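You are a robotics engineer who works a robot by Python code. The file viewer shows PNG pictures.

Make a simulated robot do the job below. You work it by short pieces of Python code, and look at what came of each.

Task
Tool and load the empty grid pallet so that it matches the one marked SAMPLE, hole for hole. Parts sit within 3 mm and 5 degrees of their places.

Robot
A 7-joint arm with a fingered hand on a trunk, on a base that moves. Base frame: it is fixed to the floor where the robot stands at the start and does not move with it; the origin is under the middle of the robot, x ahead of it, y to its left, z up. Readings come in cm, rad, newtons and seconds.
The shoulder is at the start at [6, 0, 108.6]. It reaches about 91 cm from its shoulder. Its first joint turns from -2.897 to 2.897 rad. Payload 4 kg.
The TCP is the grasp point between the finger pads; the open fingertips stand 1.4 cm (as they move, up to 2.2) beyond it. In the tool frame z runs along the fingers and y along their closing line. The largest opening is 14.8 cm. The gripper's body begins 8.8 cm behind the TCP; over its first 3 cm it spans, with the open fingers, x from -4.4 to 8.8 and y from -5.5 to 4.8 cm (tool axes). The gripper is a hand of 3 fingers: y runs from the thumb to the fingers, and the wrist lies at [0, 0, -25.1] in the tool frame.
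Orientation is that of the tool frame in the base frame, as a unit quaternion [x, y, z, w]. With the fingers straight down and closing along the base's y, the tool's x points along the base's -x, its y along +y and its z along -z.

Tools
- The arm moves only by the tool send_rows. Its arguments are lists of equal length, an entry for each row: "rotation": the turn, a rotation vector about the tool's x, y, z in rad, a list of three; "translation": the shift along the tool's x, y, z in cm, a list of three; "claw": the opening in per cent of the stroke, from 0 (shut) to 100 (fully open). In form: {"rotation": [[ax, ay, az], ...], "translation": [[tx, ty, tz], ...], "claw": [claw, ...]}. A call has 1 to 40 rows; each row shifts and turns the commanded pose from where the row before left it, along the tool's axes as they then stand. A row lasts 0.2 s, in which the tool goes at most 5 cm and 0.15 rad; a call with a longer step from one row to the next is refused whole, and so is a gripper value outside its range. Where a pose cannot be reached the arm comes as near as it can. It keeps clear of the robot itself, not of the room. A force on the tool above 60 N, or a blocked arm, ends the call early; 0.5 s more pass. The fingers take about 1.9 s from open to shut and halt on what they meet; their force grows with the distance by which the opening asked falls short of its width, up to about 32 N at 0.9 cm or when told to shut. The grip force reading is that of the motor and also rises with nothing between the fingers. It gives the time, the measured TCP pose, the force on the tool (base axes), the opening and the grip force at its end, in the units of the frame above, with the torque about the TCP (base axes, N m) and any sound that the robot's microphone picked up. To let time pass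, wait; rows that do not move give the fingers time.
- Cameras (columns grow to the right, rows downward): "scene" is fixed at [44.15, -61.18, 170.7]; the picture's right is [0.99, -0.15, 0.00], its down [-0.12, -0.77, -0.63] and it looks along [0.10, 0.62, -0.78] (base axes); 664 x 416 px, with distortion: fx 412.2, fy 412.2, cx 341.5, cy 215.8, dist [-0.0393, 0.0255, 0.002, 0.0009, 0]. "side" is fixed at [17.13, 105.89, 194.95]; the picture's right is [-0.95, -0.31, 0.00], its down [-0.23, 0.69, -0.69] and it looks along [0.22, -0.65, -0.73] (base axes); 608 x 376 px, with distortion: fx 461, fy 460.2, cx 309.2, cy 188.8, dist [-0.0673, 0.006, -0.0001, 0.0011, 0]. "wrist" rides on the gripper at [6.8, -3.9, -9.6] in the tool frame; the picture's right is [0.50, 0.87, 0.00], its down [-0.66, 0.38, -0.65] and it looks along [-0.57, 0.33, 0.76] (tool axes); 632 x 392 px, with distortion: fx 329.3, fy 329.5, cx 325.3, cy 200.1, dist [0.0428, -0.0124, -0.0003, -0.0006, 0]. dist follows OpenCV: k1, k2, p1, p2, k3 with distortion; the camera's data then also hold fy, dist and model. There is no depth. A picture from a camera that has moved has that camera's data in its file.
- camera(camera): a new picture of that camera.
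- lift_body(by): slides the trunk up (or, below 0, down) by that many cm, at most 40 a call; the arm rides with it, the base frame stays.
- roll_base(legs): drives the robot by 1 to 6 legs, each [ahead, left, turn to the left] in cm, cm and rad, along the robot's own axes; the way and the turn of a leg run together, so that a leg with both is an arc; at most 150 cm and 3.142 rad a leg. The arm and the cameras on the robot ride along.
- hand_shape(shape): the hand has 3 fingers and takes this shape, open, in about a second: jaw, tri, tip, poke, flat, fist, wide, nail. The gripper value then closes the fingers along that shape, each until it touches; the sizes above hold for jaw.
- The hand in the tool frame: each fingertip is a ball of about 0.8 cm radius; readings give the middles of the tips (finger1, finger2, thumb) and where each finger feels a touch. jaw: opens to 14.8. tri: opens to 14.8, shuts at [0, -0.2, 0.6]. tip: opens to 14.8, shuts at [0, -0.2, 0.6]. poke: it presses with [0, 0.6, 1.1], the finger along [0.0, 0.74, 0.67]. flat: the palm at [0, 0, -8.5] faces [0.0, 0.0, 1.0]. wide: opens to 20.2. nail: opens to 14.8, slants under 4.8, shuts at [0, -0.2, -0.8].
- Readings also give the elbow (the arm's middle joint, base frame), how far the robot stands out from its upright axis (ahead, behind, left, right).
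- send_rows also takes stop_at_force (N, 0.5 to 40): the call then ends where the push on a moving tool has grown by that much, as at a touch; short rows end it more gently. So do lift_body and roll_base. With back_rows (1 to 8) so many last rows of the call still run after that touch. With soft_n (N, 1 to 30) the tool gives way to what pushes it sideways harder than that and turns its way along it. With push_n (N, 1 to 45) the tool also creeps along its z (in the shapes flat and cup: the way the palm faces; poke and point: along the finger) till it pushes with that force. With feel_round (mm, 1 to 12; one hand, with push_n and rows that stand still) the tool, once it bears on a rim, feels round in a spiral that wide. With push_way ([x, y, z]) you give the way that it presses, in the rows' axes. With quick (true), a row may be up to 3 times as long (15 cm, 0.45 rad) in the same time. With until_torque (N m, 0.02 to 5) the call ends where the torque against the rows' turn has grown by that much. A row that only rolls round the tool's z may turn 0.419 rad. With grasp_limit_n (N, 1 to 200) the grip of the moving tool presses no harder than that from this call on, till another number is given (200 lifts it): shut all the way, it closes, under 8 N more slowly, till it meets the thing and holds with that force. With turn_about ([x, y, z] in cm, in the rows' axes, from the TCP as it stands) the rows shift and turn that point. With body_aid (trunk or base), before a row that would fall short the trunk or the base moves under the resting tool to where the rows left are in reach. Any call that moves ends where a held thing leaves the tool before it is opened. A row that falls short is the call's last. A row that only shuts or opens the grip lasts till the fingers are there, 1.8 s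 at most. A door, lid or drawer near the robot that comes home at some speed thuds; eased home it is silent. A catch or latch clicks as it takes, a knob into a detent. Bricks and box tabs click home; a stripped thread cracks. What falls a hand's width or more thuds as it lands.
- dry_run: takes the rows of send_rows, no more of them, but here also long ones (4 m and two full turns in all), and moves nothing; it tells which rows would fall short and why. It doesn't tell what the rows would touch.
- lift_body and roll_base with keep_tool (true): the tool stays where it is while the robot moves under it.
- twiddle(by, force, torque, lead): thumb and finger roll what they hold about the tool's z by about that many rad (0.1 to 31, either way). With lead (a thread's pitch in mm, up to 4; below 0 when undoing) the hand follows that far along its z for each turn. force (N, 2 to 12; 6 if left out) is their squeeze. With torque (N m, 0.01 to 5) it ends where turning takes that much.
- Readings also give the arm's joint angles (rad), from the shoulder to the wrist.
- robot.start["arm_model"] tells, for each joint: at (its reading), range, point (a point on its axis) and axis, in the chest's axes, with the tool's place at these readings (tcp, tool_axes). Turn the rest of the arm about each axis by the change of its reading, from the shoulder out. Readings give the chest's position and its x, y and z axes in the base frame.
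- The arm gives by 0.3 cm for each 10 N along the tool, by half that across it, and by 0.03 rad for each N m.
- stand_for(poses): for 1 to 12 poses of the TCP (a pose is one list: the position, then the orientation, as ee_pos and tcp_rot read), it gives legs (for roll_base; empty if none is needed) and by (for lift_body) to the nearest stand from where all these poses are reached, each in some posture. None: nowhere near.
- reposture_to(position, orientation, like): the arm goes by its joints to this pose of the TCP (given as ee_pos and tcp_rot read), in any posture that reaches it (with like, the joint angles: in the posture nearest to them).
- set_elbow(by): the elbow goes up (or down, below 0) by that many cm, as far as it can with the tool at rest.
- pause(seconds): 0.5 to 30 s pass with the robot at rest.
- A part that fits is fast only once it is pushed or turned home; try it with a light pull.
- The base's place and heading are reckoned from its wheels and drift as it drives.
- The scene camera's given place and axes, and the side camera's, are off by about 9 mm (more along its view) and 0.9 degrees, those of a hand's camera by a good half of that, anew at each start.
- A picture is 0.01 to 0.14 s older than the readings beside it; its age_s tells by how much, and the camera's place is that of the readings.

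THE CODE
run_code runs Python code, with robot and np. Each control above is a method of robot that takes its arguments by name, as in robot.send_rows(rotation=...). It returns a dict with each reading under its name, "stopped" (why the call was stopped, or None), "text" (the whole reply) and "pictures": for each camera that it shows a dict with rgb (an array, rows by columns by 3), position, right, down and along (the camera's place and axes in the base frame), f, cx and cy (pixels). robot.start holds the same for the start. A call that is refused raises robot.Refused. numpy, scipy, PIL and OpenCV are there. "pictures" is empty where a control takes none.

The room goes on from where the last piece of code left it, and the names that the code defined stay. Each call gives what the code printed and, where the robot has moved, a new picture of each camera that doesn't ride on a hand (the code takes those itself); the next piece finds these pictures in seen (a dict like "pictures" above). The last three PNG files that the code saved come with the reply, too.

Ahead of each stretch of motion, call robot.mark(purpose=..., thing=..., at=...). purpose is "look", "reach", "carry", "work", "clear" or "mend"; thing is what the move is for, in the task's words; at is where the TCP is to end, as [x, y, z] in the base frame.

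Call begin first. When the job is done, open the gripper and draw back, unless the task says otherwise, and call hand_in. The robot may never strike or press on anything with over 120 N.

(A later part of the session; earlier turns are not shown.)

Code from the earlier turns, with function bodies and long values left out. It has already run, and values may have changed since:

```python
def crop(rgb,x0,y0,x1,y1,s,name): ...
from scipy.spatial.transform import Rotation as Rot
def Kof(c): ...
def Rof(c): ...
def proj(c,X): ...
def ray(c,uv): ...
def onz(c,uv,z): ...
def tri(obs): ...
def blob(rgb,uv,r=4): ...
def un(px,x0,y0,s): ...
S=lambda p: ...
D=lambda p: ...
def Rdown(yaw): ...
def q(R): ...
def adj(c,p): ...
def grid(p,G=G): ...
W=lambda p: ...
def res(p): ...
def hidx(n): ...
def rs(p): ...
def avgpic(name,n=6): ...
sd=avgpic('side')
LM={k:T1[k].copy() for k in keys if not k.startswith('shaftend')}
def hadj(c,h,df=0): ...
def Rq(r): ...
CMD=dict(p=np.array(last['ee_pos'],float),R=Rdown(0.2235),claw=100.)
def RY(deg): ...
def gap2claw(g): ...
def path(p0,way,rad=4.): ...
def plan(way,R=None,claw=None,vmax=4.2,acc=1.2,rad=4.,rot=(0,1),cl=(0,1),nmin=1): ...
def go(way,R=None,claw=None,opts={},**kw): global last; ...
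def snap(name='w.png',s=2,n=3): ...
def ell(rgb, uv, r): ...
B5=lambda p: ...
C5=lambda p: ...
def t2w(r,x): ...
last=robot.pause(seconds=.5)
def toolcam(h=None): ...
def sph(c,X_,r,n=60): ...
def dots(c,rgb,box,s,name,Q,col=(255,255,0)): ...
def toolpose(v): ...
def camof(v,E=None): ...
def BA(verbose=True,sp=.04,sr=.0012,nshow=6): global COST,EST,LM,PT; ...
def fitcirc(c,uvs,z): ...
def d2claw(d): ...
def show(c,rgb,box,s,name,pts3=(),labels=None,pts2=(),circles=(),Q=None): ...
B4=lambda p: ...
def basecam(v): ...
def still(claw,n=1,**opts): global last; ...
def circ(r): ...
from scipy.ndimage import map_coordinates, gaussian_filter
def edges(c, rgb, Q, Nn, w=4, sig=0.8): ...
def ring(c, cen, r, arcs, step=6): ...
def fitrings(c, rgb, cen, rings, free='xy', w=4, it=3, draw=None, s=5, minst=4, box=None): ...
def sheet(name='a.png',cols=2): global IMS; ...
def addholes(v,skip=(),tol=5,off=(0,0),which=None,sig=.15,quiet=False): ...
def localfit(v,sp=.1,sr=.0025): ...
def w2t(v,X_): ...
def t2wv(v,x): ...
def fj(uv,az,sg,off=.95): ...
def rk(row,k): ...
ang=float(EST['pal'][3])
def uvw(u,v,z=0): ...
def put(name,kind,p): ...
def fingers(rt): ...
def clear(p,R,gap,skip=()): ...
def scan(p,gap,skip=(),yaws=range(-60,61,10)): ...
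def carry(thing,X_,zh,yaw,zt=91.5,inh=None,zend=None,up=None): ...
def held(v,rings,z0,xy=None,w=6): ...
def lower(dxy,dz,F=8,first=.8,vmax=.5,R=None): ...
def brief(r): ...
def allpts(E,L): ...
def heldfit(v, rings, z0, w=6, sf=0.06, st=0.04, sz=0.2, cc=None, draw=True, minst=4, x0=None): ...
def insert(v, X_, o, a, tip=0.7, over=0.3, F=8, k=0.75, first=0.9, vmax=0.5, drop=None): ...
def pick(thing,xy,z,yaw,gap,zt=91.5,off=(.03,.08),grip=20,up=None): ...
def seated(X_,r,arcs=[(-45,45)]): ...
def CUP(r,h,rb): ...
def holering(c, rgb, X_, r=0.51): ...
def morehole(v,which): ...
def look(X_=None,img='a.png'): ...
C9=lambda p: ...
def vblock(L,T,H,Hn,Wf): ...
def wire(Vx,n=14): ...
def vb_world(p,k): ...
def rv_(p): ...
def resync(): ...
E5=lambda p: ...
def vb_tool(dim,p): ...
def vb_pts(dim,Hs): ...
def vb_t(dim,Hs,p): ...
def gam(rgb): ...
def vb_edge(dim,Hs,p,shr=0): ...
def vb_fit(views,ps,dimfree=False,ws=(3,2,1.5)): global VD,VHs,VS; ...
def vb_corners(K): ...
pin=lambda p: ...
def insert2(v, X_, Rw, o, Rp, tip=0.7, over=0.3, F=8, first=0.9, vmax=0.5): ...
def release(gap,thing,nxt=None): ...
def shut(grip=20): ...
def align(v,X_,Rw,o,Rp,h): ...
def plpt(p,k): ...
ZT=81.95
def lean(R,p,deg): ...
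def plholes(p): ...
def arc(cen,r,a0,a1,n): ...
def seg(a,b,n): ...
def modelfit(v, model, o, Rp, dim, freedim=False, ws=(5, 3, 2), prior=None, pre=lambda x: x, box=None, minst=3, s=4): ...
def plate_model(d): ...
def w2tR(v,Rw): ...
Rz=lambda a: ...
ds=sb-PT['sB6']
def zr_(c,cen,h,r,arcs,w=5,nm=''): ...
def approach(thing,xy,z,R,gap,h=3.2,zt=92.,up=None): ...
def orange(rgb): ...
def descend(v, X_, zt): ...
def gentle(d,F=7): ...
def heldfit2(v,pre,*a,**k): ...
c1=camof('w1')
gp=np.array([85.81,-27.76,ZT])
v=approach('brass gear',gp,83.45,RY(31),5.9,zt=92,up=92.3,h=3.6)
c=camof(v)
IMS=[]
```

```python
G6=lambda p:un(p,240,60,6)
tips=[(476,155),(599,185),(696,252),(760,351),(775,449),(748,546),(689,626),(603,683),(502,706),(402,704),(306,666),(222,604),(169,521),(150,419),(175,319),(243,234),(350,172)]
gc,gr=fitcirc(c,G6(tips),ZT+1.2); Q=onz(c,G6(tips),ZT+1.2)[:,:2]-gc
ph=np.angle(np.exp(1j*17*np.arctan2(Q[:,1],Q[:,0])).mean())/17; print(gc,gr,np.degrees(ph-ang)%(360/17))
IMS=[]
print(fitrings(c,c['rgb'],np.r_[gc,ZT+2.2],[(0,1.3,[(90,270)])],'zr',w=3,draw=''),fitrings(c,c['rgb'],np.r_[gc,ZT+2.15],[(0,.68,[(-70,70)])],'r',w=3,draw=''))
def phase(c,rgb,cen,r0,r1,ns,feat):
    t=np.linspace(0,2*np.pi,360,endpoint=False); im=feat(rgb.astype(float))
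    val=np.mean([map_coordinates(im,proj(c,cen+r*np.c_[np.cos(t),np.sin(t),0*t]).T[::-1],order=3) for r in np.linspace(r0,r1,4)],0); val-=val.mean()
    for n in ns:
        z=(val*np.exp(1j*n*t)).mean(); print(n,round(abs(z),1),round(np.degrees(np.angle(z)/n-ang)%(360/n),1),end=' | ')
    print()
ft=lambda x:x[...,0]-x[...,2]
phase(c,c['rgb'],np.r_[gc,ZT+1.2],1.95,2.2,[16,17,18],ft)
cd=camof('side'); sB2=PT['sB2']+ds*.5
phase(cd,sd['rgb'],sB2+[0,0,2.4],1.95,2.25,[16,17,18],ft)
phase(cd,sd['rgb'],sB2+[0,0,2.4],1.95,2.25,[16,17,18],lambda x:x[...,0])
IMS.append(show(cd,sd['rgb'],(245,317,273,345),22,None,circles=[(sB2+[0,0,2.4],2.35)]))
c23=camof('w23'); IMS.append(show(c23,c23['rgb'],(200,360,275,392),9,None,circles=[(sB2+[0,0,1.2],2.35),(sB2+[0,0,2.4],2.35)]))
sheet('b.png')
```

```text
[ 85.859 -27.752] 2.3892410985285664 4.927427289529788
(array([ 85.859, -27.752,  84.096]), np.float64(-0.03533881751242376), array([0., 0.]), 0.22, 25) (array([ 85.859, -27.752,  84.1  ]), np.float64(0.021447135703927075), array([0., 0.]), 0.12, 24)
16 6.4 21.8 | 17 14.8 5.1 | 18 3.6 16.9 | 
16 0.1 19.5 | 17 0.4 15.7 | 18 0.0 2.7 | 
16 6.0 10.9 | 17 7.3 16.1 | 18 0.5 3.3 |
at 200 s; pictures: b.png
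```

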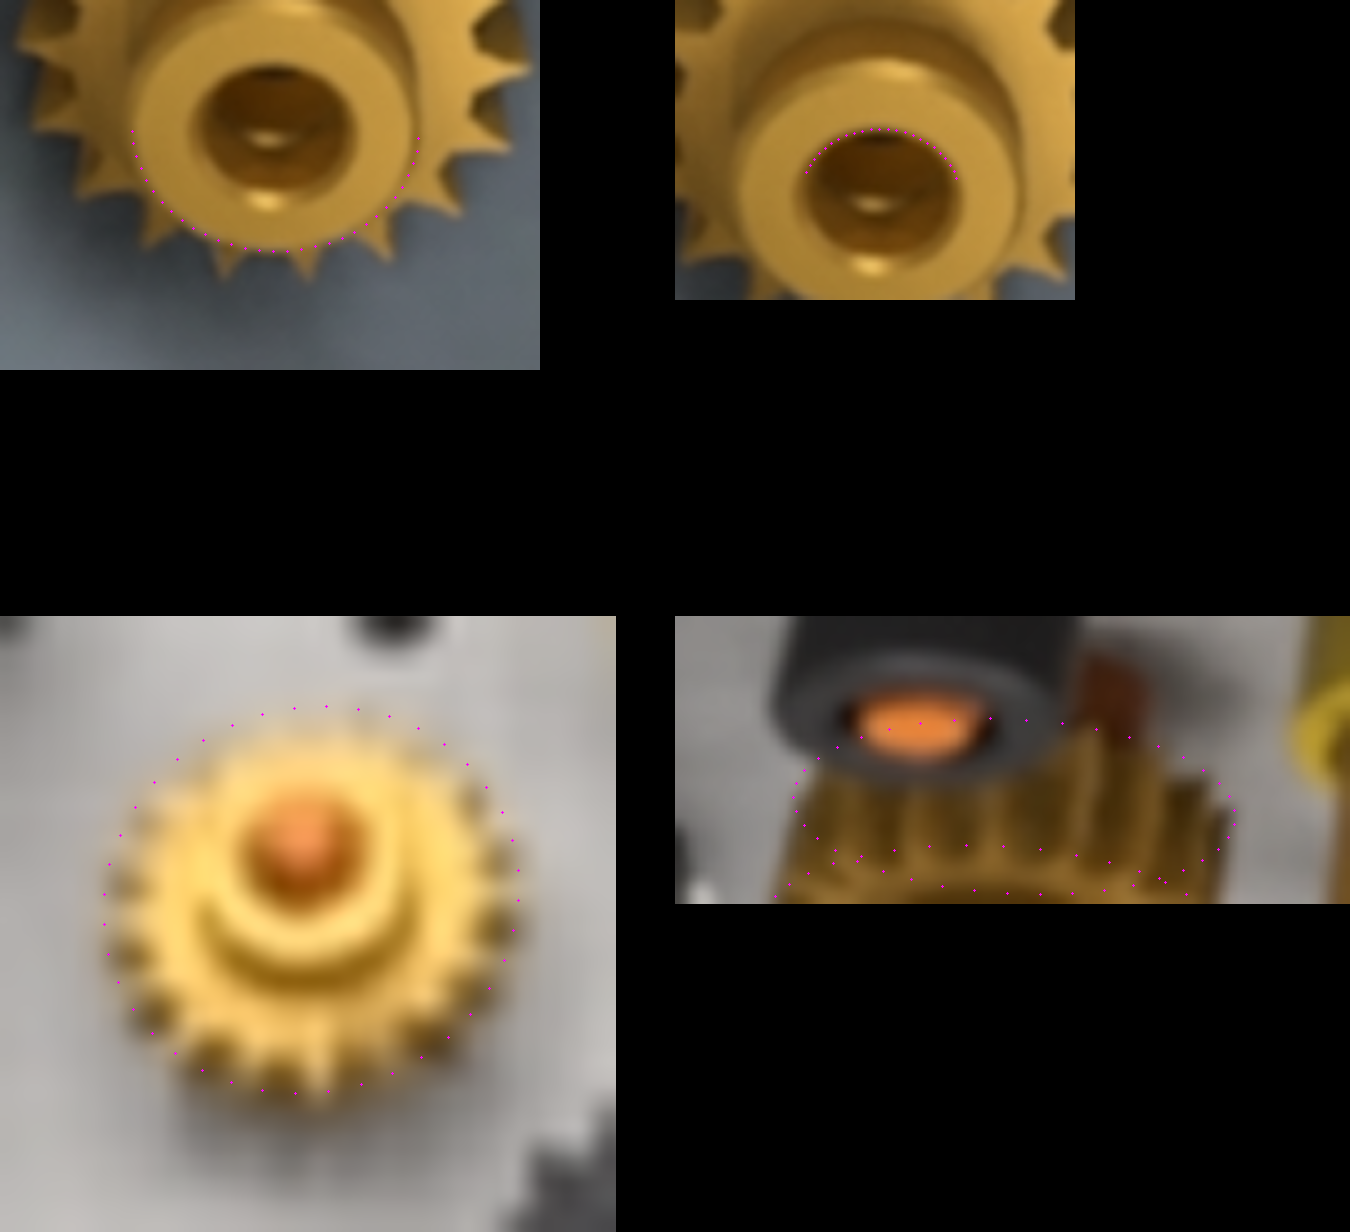

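```python
d=w2t(v,np.r_[gc,ZT])-[0,.0,1.47]; dw=CMD['R']@d; print(dw)
go([CMD['p']+[dw[0],dw[1],dw[2]*.4],CMD['p']+dw],RY(41),acc=.5,vmax=1.,rad=1.,rot=(0,.65))
print(last.get('touch'))
assert np.linalg.norm(last['ft_force'])<6
still(gap2claw(3.6),grasp_limit_n=6); print(circ(last),last['fingertips'],last.get('touch'))
vg=snap('c.png')
```

```text
[ 0.145  0.171 -3.583]
t 201.9  ee [ 85.99 -27.8   83.49] err [ 0.01 -0.19  0.02] [ 1.  3. -2.] F [-0.1, 0.7, 3.4] gap 5.67 grip 0.0
[[3.38, 1.68, 1.45], [-3.15, 1.81, 1.53], [-0.04, -4.01, 1.53]]
t 202.8  ee [ 85.93 -27.69  83.54] err [-0.05 -0.08  0.07] [ 1.  3. -2.] F [-0.7, -0.5, 1.1] gap 4.58 grip 6.1
(array([ 0.175, -0.072,  0.537]), np.float64(2.095306708033501)) [[2.58, 1.54, 0.57], [-2.33, 1.38, 0.56], [-0.03, -2.96, 0.48]] [[2.17, 1.06, 0.73], [-1.89, 1.09, 0.55], [-0.02, -2.51, 0.71]]
at 203 s; pictures: scene, side, c.png
```

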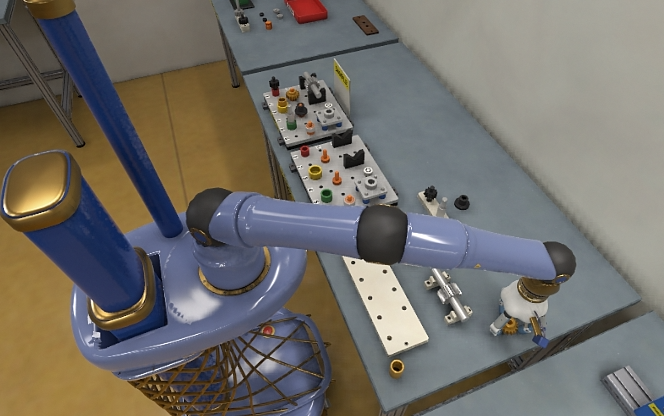

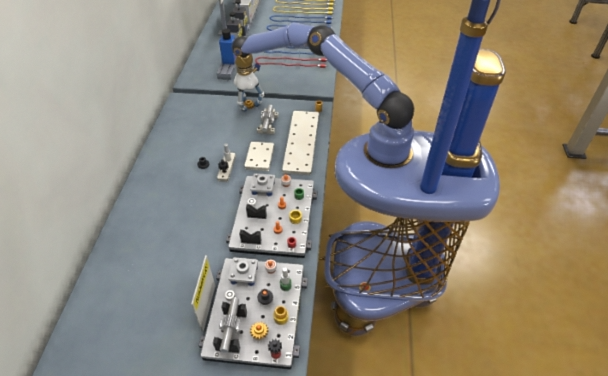

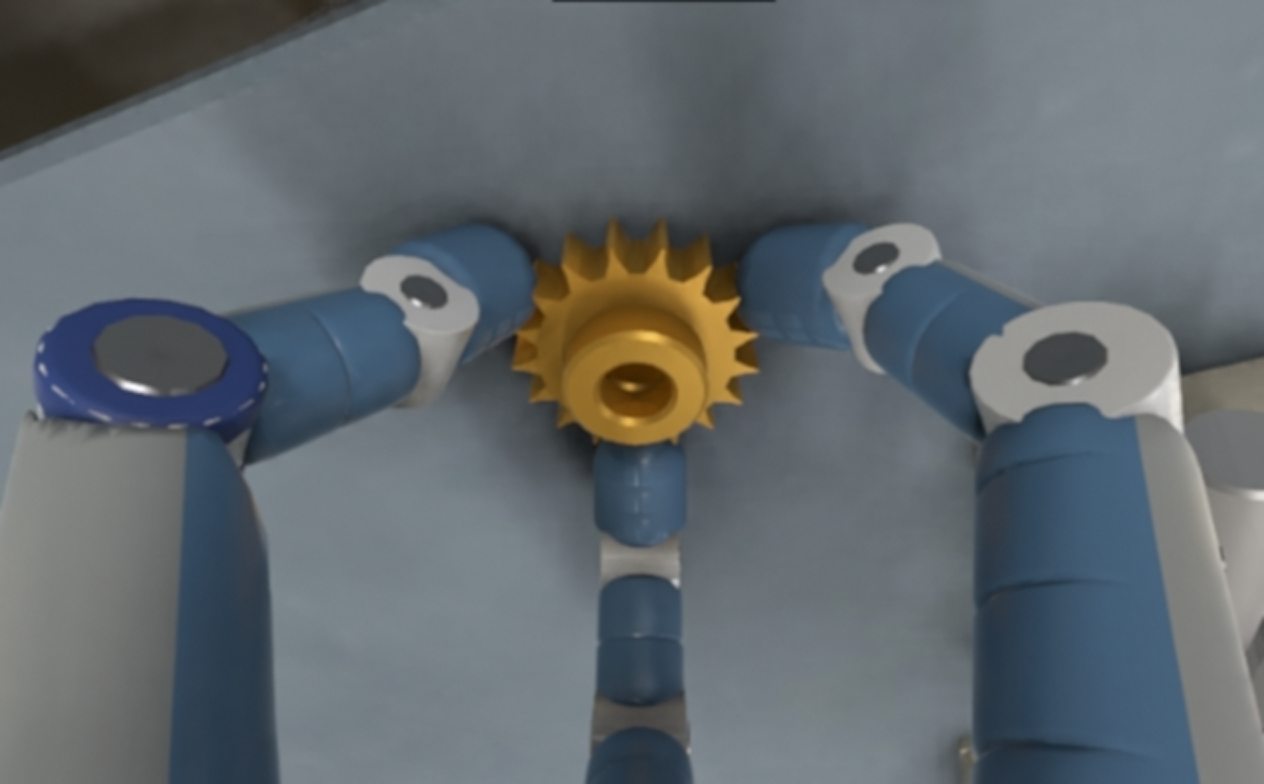

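```python
def gear_model(d):
    rt,rr,hw,rb,hh=d; L=[]; aw=np.radians(hw)
    for k in range(17):
        a=k*2*np.pi/17
        if not GVIS(a): continue
        tp=np.array([rt*np.cos(a),rt*np.sin(a),1.2])
        for s_ in(-1,1):
            b=np.array([rr*np.cos(a+s_*aw),rr*np.sin(a+s_*aw),1.2]); L.append(seg(b+.15*(tp-b),b+.8*(tp-b),3))
    L+=[arc([0,0,hh],rb,GA-70,GA+70,14),arc([0,0,hh],1.27,GA+150,GA+210,8)]
    return L
oin=w2t(vg,np.r_[gc,ZT]); Rg=w2tR(vg,Rz(ph))
dcam=Rg.T@(toolcam()['position']-oin); GA=np.degrees(np.arctan2(dcam[1],dcam[0]))
GVIS=lambda a:abs((np.degrees(a)-GA+180)%360-180)<135
IMS=[]; o1,R1,gd=modelfit(vg,gear_model,oin,Rg,[2.39,1.85,7.,.7,2.15],False,ws=(5,3,2))
o1,R1,gd=modelfit(vg,gear_model,o1,R1,gd,np.array([False,True,True,True,True]),ws=(2.5,2)); IMS=IMS[1:]
seat=PT['B2']+[0,0,1.2]; R=RY(31); h=seat-R@np.r_[o1[:2],0]; p0=CMD['p']
robot.mark(purpose='carry',thing='brass gear onto the peg at B2',at=[h[0],h[1],87.5])
go([p0+[0,0,5],p0+[-3,5,9.3],[h[0],h[1],92.8],[h[0],h[1],91.6]],R,rad=[2.5,3,2.5],acc=.7,vmax=3.8,rot=(.2,.85))
print(circ(last),last.get('touch'))
v=look(seat); o2,R2,_=modelfit(v,gear_model,o1,R1,gd); sheet('b.png')
print('gear in world',t2wv(v,o2)-seat,np.degrees(Rot.from_matrix(w2tR(v,Rz(ang)).T@R2).as_rotvec()))
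```

```text
w50 o [-0.038 -0.017  1.528] turn [ 0.3 -0.2 -1.2] dim [2.39 1.85 7.   0.7  2.15] med 0.26 90 / 94
w50 o [ 0.375 -0.271  0.948] turn [ 1.6  1.5 -0.4] dim [  2.39    4.325 146.876   0.664   2.04 ] med 0.11 34 / 94
t 208.3  ee [51.57 29.31 91.52] err [-0.1   0.12 -0.08] [ 3.  3. -4.] F [-0.5, 0.1, -2.3] gap 4.45 grip 6.4
(array([ 0.018, -0.208,  0.533]), np.float64(2.013181927359164)) [[1.98, 1.18, 0.52], [-1.95, 1.03, 0.52], [0.01, -2.46, 0.47]]
local w51 1 [-0.08 -0.06 -0.01 -0.6   0.79  0.36] max px 0.01
local w51 2 [-0.08 -0.07  0.03 -0.6   0.79  0.26] max px 0.02
w51 target in tool [ 0.257 -0.384  5.499]
w51 o [ 0.111 -0.224  1.295] turn [-0.3 -1.1 -0.5] dim [  2.39    4.325 146.876   0.664   2.04 ] med 0.17 40 / 94
gear in world [0.011 0.214 4.205] [ -1.143  -0.863 -24.079]
at 208 s; pictures: scene, side, a.png, b.png
```

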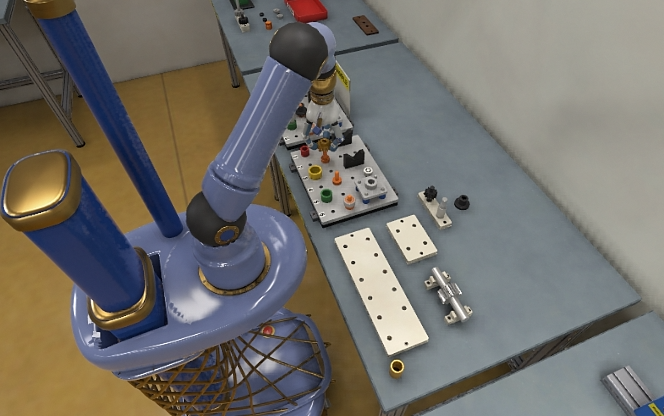

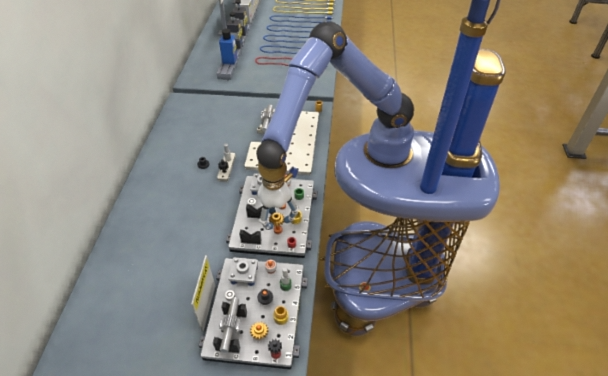

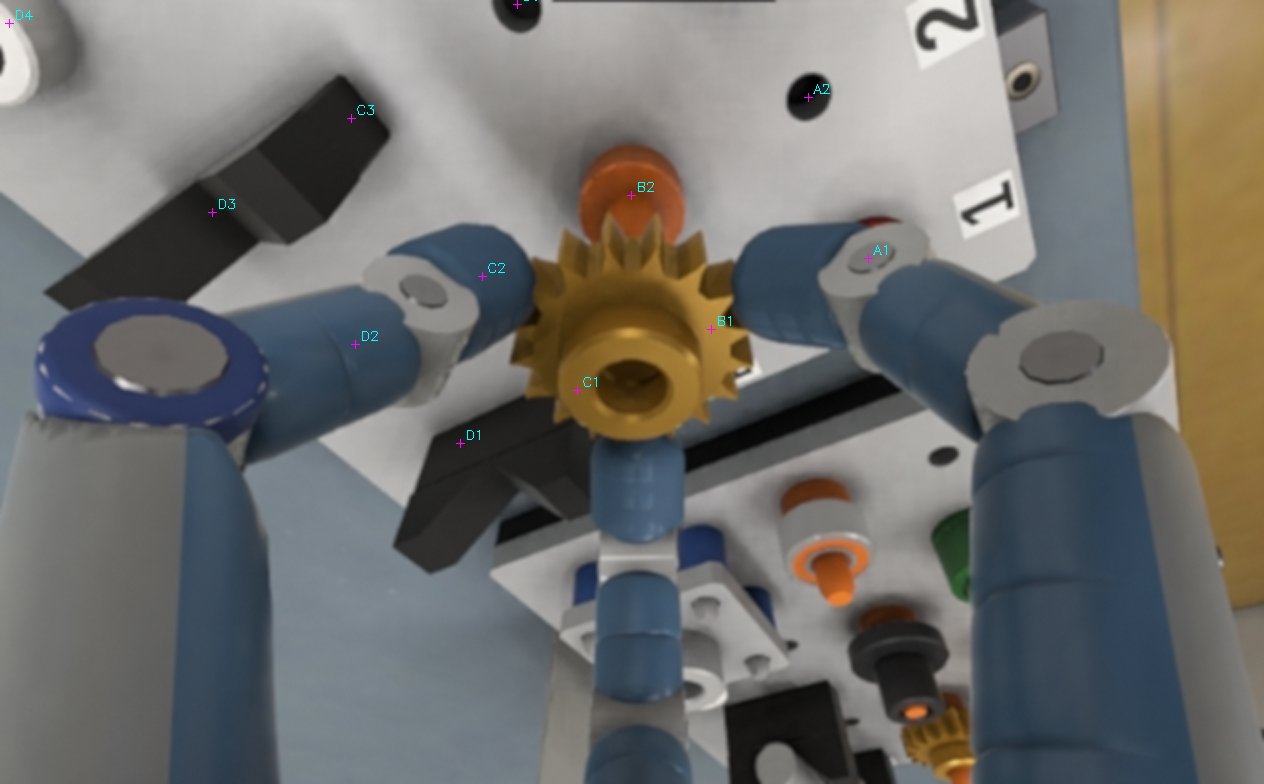

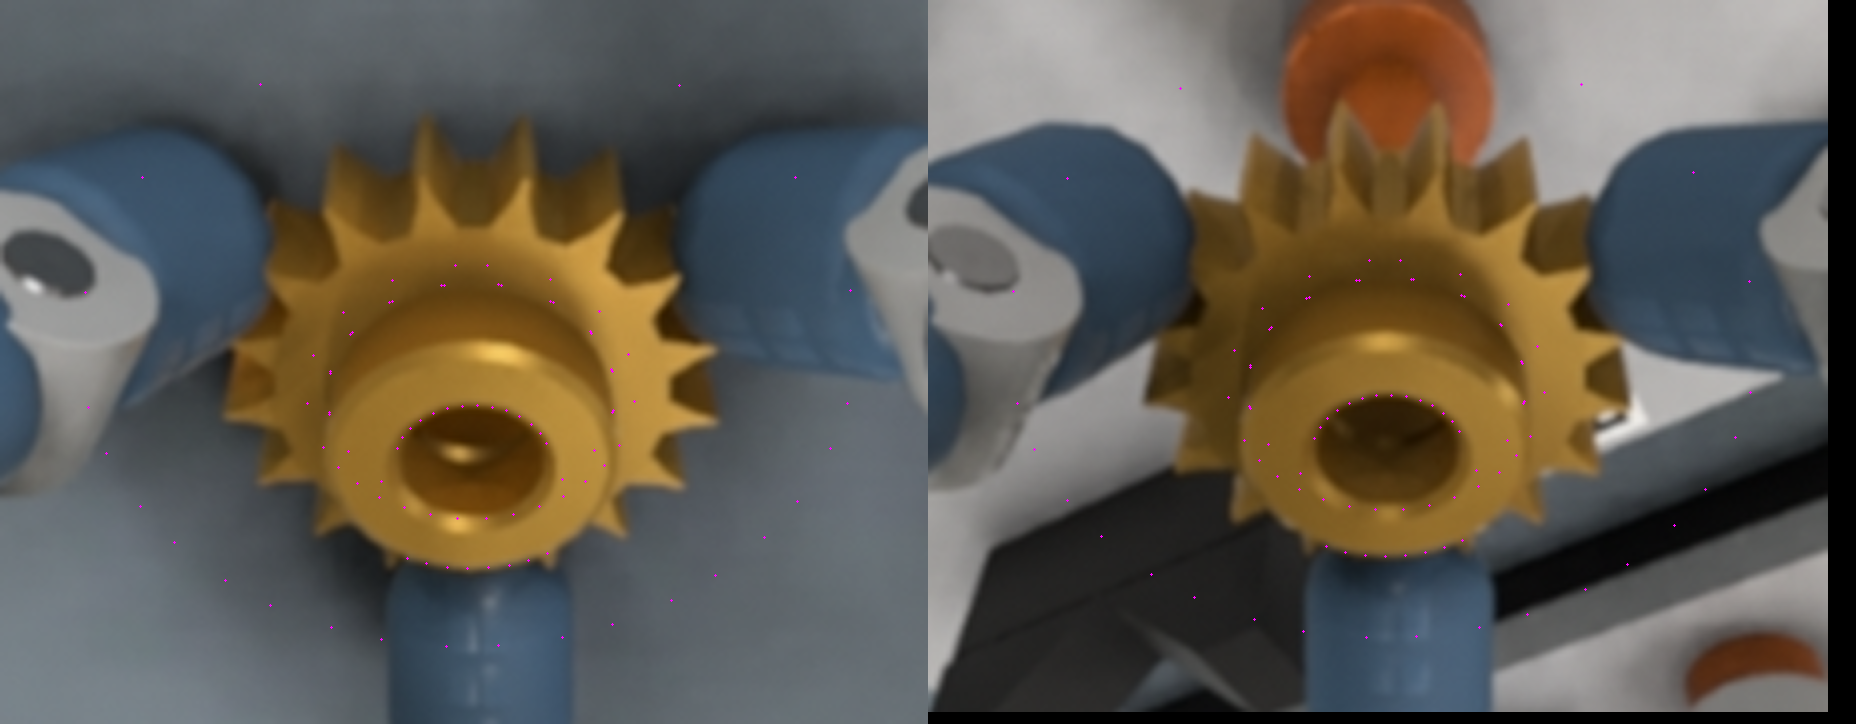

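```python
gd=np.array([2.39,1.85,7.,.7,2.15]); IMS=[]
o1,R1,_=modelfit(vg,gear_model,oin,Rg,gd,ws=(5,3,2))
o2,R2,_=modelfit(v,gear_model,np.array([.02,-.17,1.6]),R1,gd,ws=(4,3,2,2)); sheet('b.png')
print('gear in world',t2wv(v,o2)-seat,np.degrees(Rot.from_matrix(w2tR(v,Rz(ang)).T@R2).as_rotvec()),R2[:,2])
c=camof(v); print('peg foot',fitrings(c,c['rgb'],PT['B2'],[(0,1.27,[(-75,75)])],'xy',w=3)[0]-PT['B2'])
```

```text
w50 o [-0.038 -0.017  1.528] turn [ 0.3 -0.2 -1.2] dim [2.39 1.85 7.   0.7  2.15] med 0.26 90 / 94
w51 o [-0.095 -0.061  1.69 ] turn [-0.1  0.8 -0.3] dim [2.39 1.85 7.   0.7  2.15] med 0.26 83 / 94
gear in world [0.047 0.474 3.81 ] [ -0.435   0.396 -24.732] [-0.008  0.004 -1.   ]
peg foot [-0.048 -0.017  0.   ]
at 208 s; pictures: b.png
```

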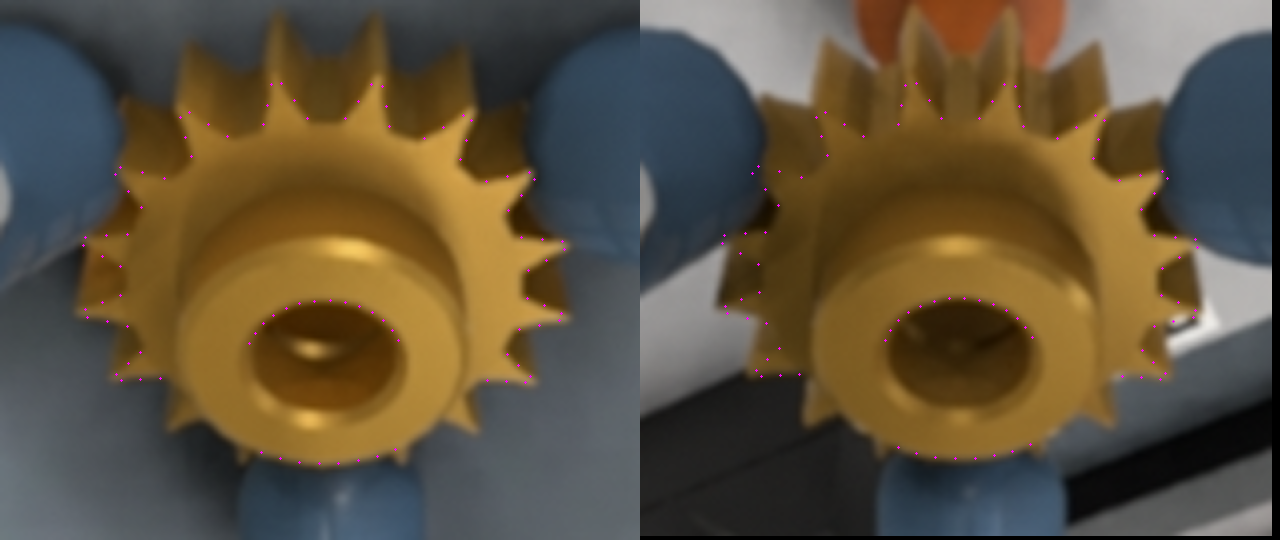

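```python
o=np.array([-.03,-.115,1.58])
s_=insert(v,seat,o,np.array([0,0,1.]),tip=0,F=4.5,first=.7,over=.2,vmax=.45)
print(last['fingertips'],last.get('touch'))
v=look(seat); IMS=[]; o3,R3,_=modelfit(v,gear_model,o2,R2,gd,ws=(4,3,2)); print('above seat',t2wv(v,o3)-seat); IMS=[]
```

```text
side [ 0.3  -0.26 -0.  ] turn deg [ 0. -0.  0.] expect 3.92
t 210.7  ee [51.59 28.88 87.38] err [-0.06  0.09 -0.1 ] [ 3.  3. -4.] F [0.6, -0.1, 0.6] gap 4.45 grip 5.7
went 4.14 short by -0.22 torque [-0.01, 0.0, 0.02]
[[2.36, 1.35, 0.53], [-2.4, 1.23, 0.54], [-0.07, -3.02, 0.53]] [[2.22, 1.1, 0.48], [-1.95, 1.02, 0.49], [-0.01, -2.52, 0.54]]
local w52 2 [-0.05 -0.05 -0.01 -0.37  0.38  0.08] max px 0.0
local w52 5 [-0.04 -0.05 -0.01  0.13  0.66  0.24] max px 0.08
w52 target in tool [ 0.015 -0.071  1.443]
w52 o [-0.12  -0.061  1.711] turn [ 0.3 -0.4  0.2] dim [2.39 1.85 7.   0.7  2.15] med 0.25 78 / 94
above seat [ 0.09   0.102 -0.268]
at 211 s; pictures: scene, side, a.png
```

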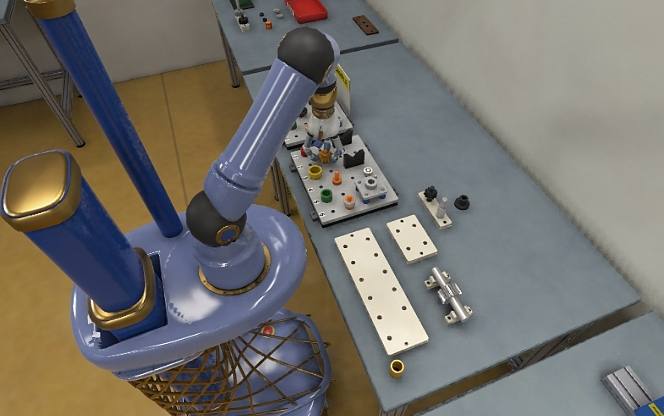

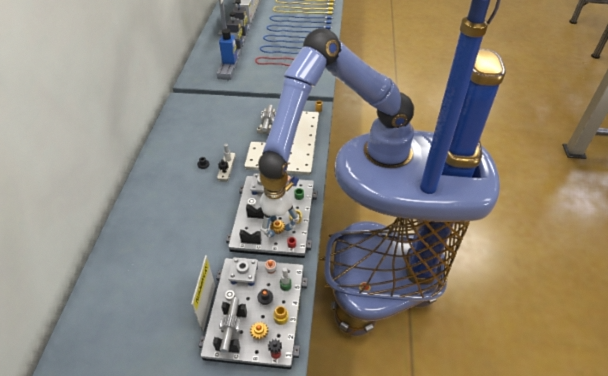

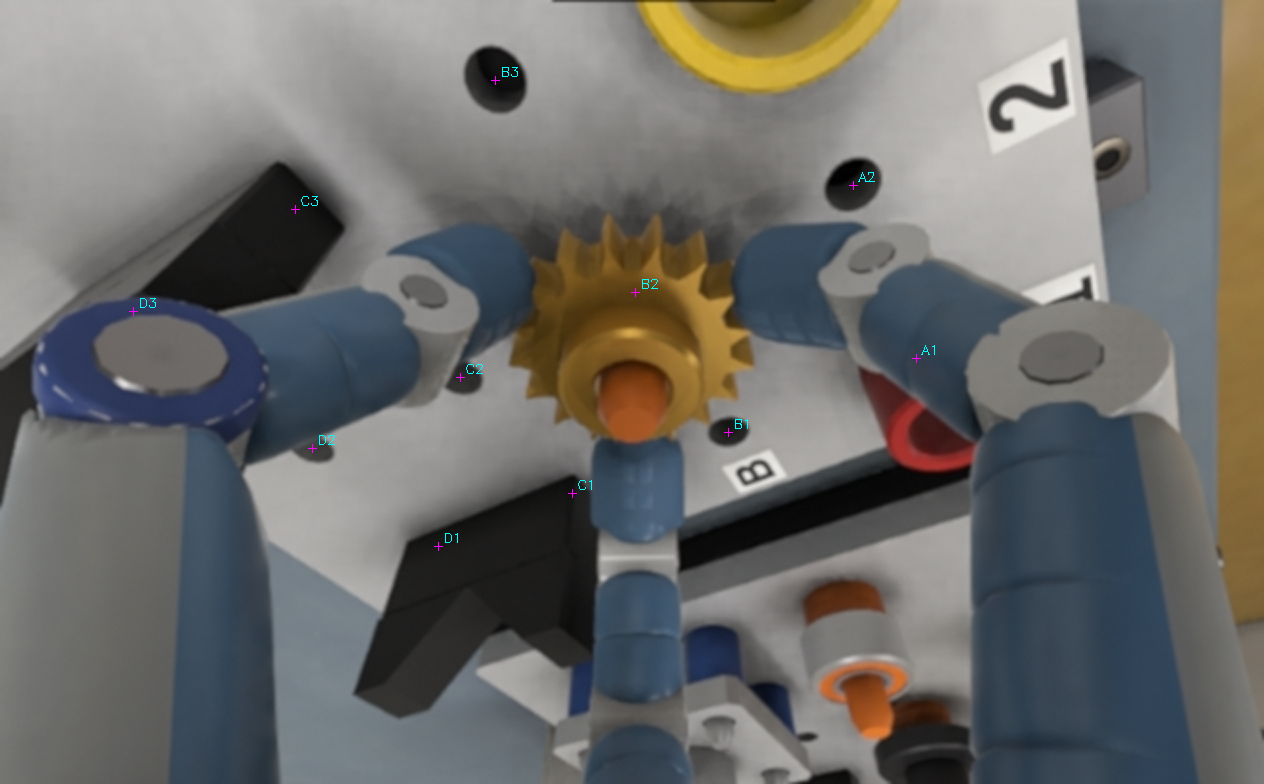

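```python
put('or1','gear',PT['B2'])
fp=LM['flange_top'].copy(); print(fp, clear(np.r_[fp[:2],84.45],RY(45),3.8), clear(PT['B4']+[0,0,3.7],RY(45),3.4,['or2']))
release(5.3,'brass gear at B2'); print(last['fingertips'],last.get('touch'))
v=approach('black flanged bush',fp,84.45,RY(45),3.8,zt=93.5,up=93,h=4.)
c=camof(v); IMS=[]
show(c,gam(c['rgb']),(240,60,410,220),6,'b.png',circles=[(np.r_[fp[:2],ZT+3],1.15),(np.r_[fp[:2],ZT+.8],2.),(np.r_[fp[:2],ZT],2.),(np.r_[fp[:2],ZT+3],.68)]);
```

```text
[87.557  8.231 85.124] (1.12, 'step') (1.62, 'plate')
t 211.8  ee [51.51 29.03 87.4 ] err [-0.14  0.24 -0.08] [ 3.  3. -4.] F [0.1, 0.4, -0.2] gap 5.29 grip 0.1
[[2.8, 1.63, 0.58], [-2.93, 1.61, 0.57], [0.01, -3.39, 0.55]] None
t 215.7  ee [87.63  8.38 88.44] err [ 0.05  0.16 -0.01] [-1.  2. -3.] F [0.0, 0.1, 0.5] gap 3.7 grip 0.0
at 216 s; pictures: scene, side, c.png, b.png
```

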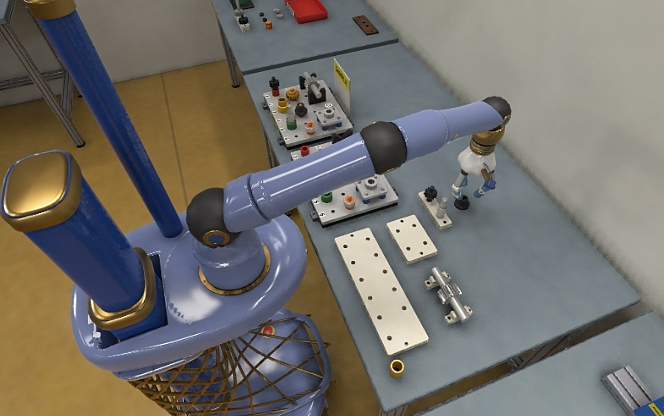

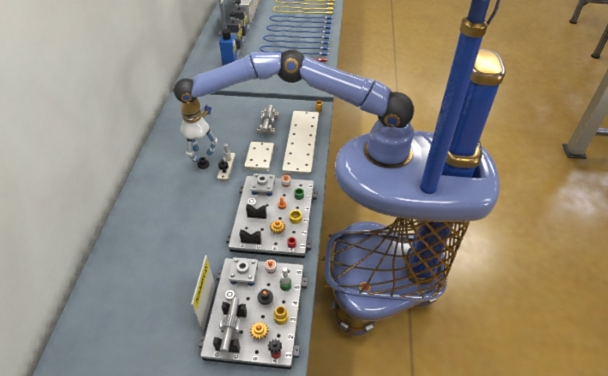

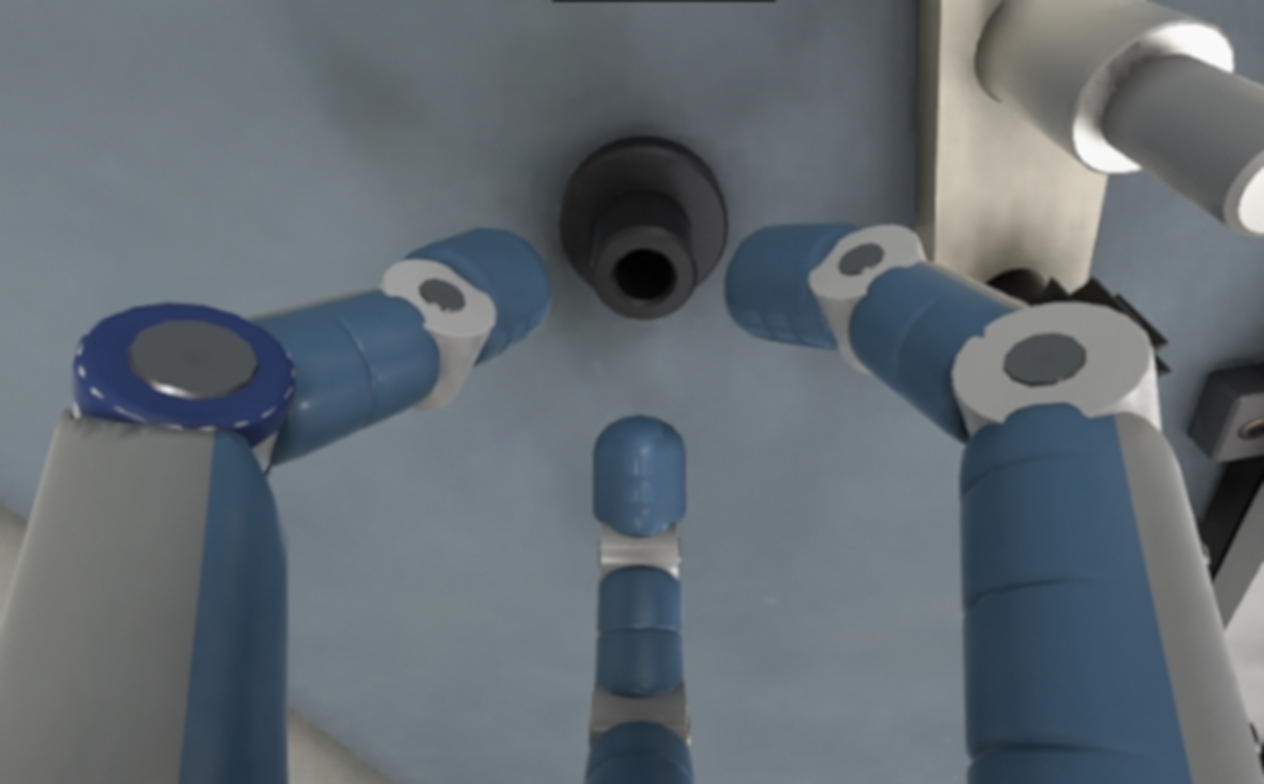

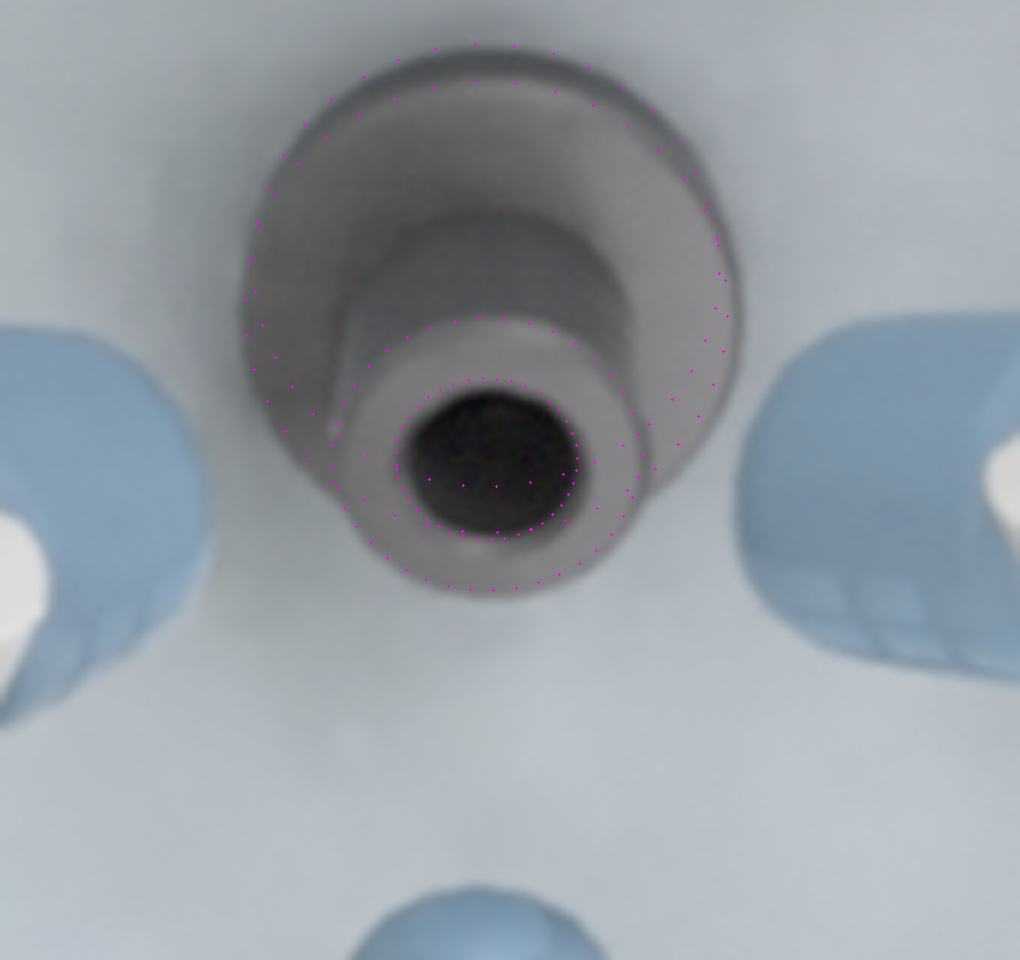

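```python
G_=gam(c['rgb']); IMS=[]
f=fitrings(c,G_,np.r_[fp[:2],ZT],[(0,2.,[(-70,70)]),(.75,2.05,[(80,115),(245,280)])],'xyr',w=4); print(f); fc=f[0]; rf=2+f[1]
f1=fitrings(c,G_,fc+[0,0,3],[(0,.66,[(0,355)])],'zr',w=4); f2=fitrings(c,G_,fc+[0,0,3],[(0,1.18,[(110,250)])],'zr',w=4); print(f1,f2)
FL=[(0,rf,[(-35,35)]),(-(f1[0][2]-ZT),.66+f1[1],[(0,355)]),(-(f2[0][2]-ZT),1.18+f2[1],[(110,250)])]; print(FL)
descend(v,fc,2.5)
gentle(2.4)
vg=snap('c.png'); o,a=heldfit2(vg,gam,FL,2.45,w=5,st=.03)
seat=PT['B4']+[0,0,1.2]
v=carry('black flanged bush onto the peg at B4',seat,92.5,45,zt=94.,up=94.5,zend=88.5,inh=o)
o,a=heldfit2(v,gam,FL,o[2],w=5,st=.04); sheet('b.png')
```

```text
(array([87.51 ,  8.329, 81.95 ]), np.float64(0.0741820172343953), array([0., 0.]), 0.19, 36)
(array([87.51 ,  8.329, 84.85 ]), np.float64(-0.01750281586422527), array([0., 0.]), 0.17, 58) (array([87.51 ,  8.329, 84.847]), np.float64(0.030134306867562487), array([0., 0.]), 0.06, 24)
[(0, np.float64(2.074182017234395), [(-35, 35)]), (np.float64(-2.900342924024116), np.float64(0.6424971841357747), [(0, 355)]), (np.float64(-2.897072717379757), np.float64(1.2101343068675625), [(110, 250)])]
down by [-0.1    0.07  -3.964]
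t 217.3  ee [87.48  8.29 84.31] err [-0.    0.01 -0.18] [-3.  1. -3.] F [-0.1, 0.5, 0.3] gap 3.7 grip 0.0
t 218.4  ee [87.47  8.29 84.35] err [-0.01  0.01 -0.14] [ 2.  1. -3.] F [0.4, 0.2, 1.6] gap 2.27 grip 4.6
t 218.7  ee [87.48  8.29 84.35] err [-0.    0.01 -0.14] [ 0.  0. -3.] F [0.3, 0.4, 0.5] gap 2.26 grip 4.8
in hand [-0.063 -0.011  0.537] r 0.99 [[0.94, 0.61, 0.46], [-1.09, 0.63, 0.48], [-0.16, -1.45, 1.0]]
part [-0.178  0.071  2.446] tilt deg [0.3 0.2] med px 0.19 116 / 116 fingers [-0.063 -0.011  0.537]
t 222.4  ee [53.6  19.26 92.29] err [-0.1   0.07 -0.21] [-3.  1. -3.] F [-0.1, 0.8, -1.0] gap 2.21 grip 6.8
local w55 2 [-0.07 -0.07  0.02 -0.4   0.56  0.14] max px 0.01
local w55 6 [-0.07 -0.08  0.    0.64  1.01 -0.43] max px 0.16
w55 target in tool [-0.336  0.001  6.331]
part [-0.251 -0.006  2.446] tilt deg [-0.7  0.9] med px 0.13 114 / 116 fingers [-0.156 -0.118  0.577]
at 222 s; pictures: scene, side, c.png, a.png, b.png
```

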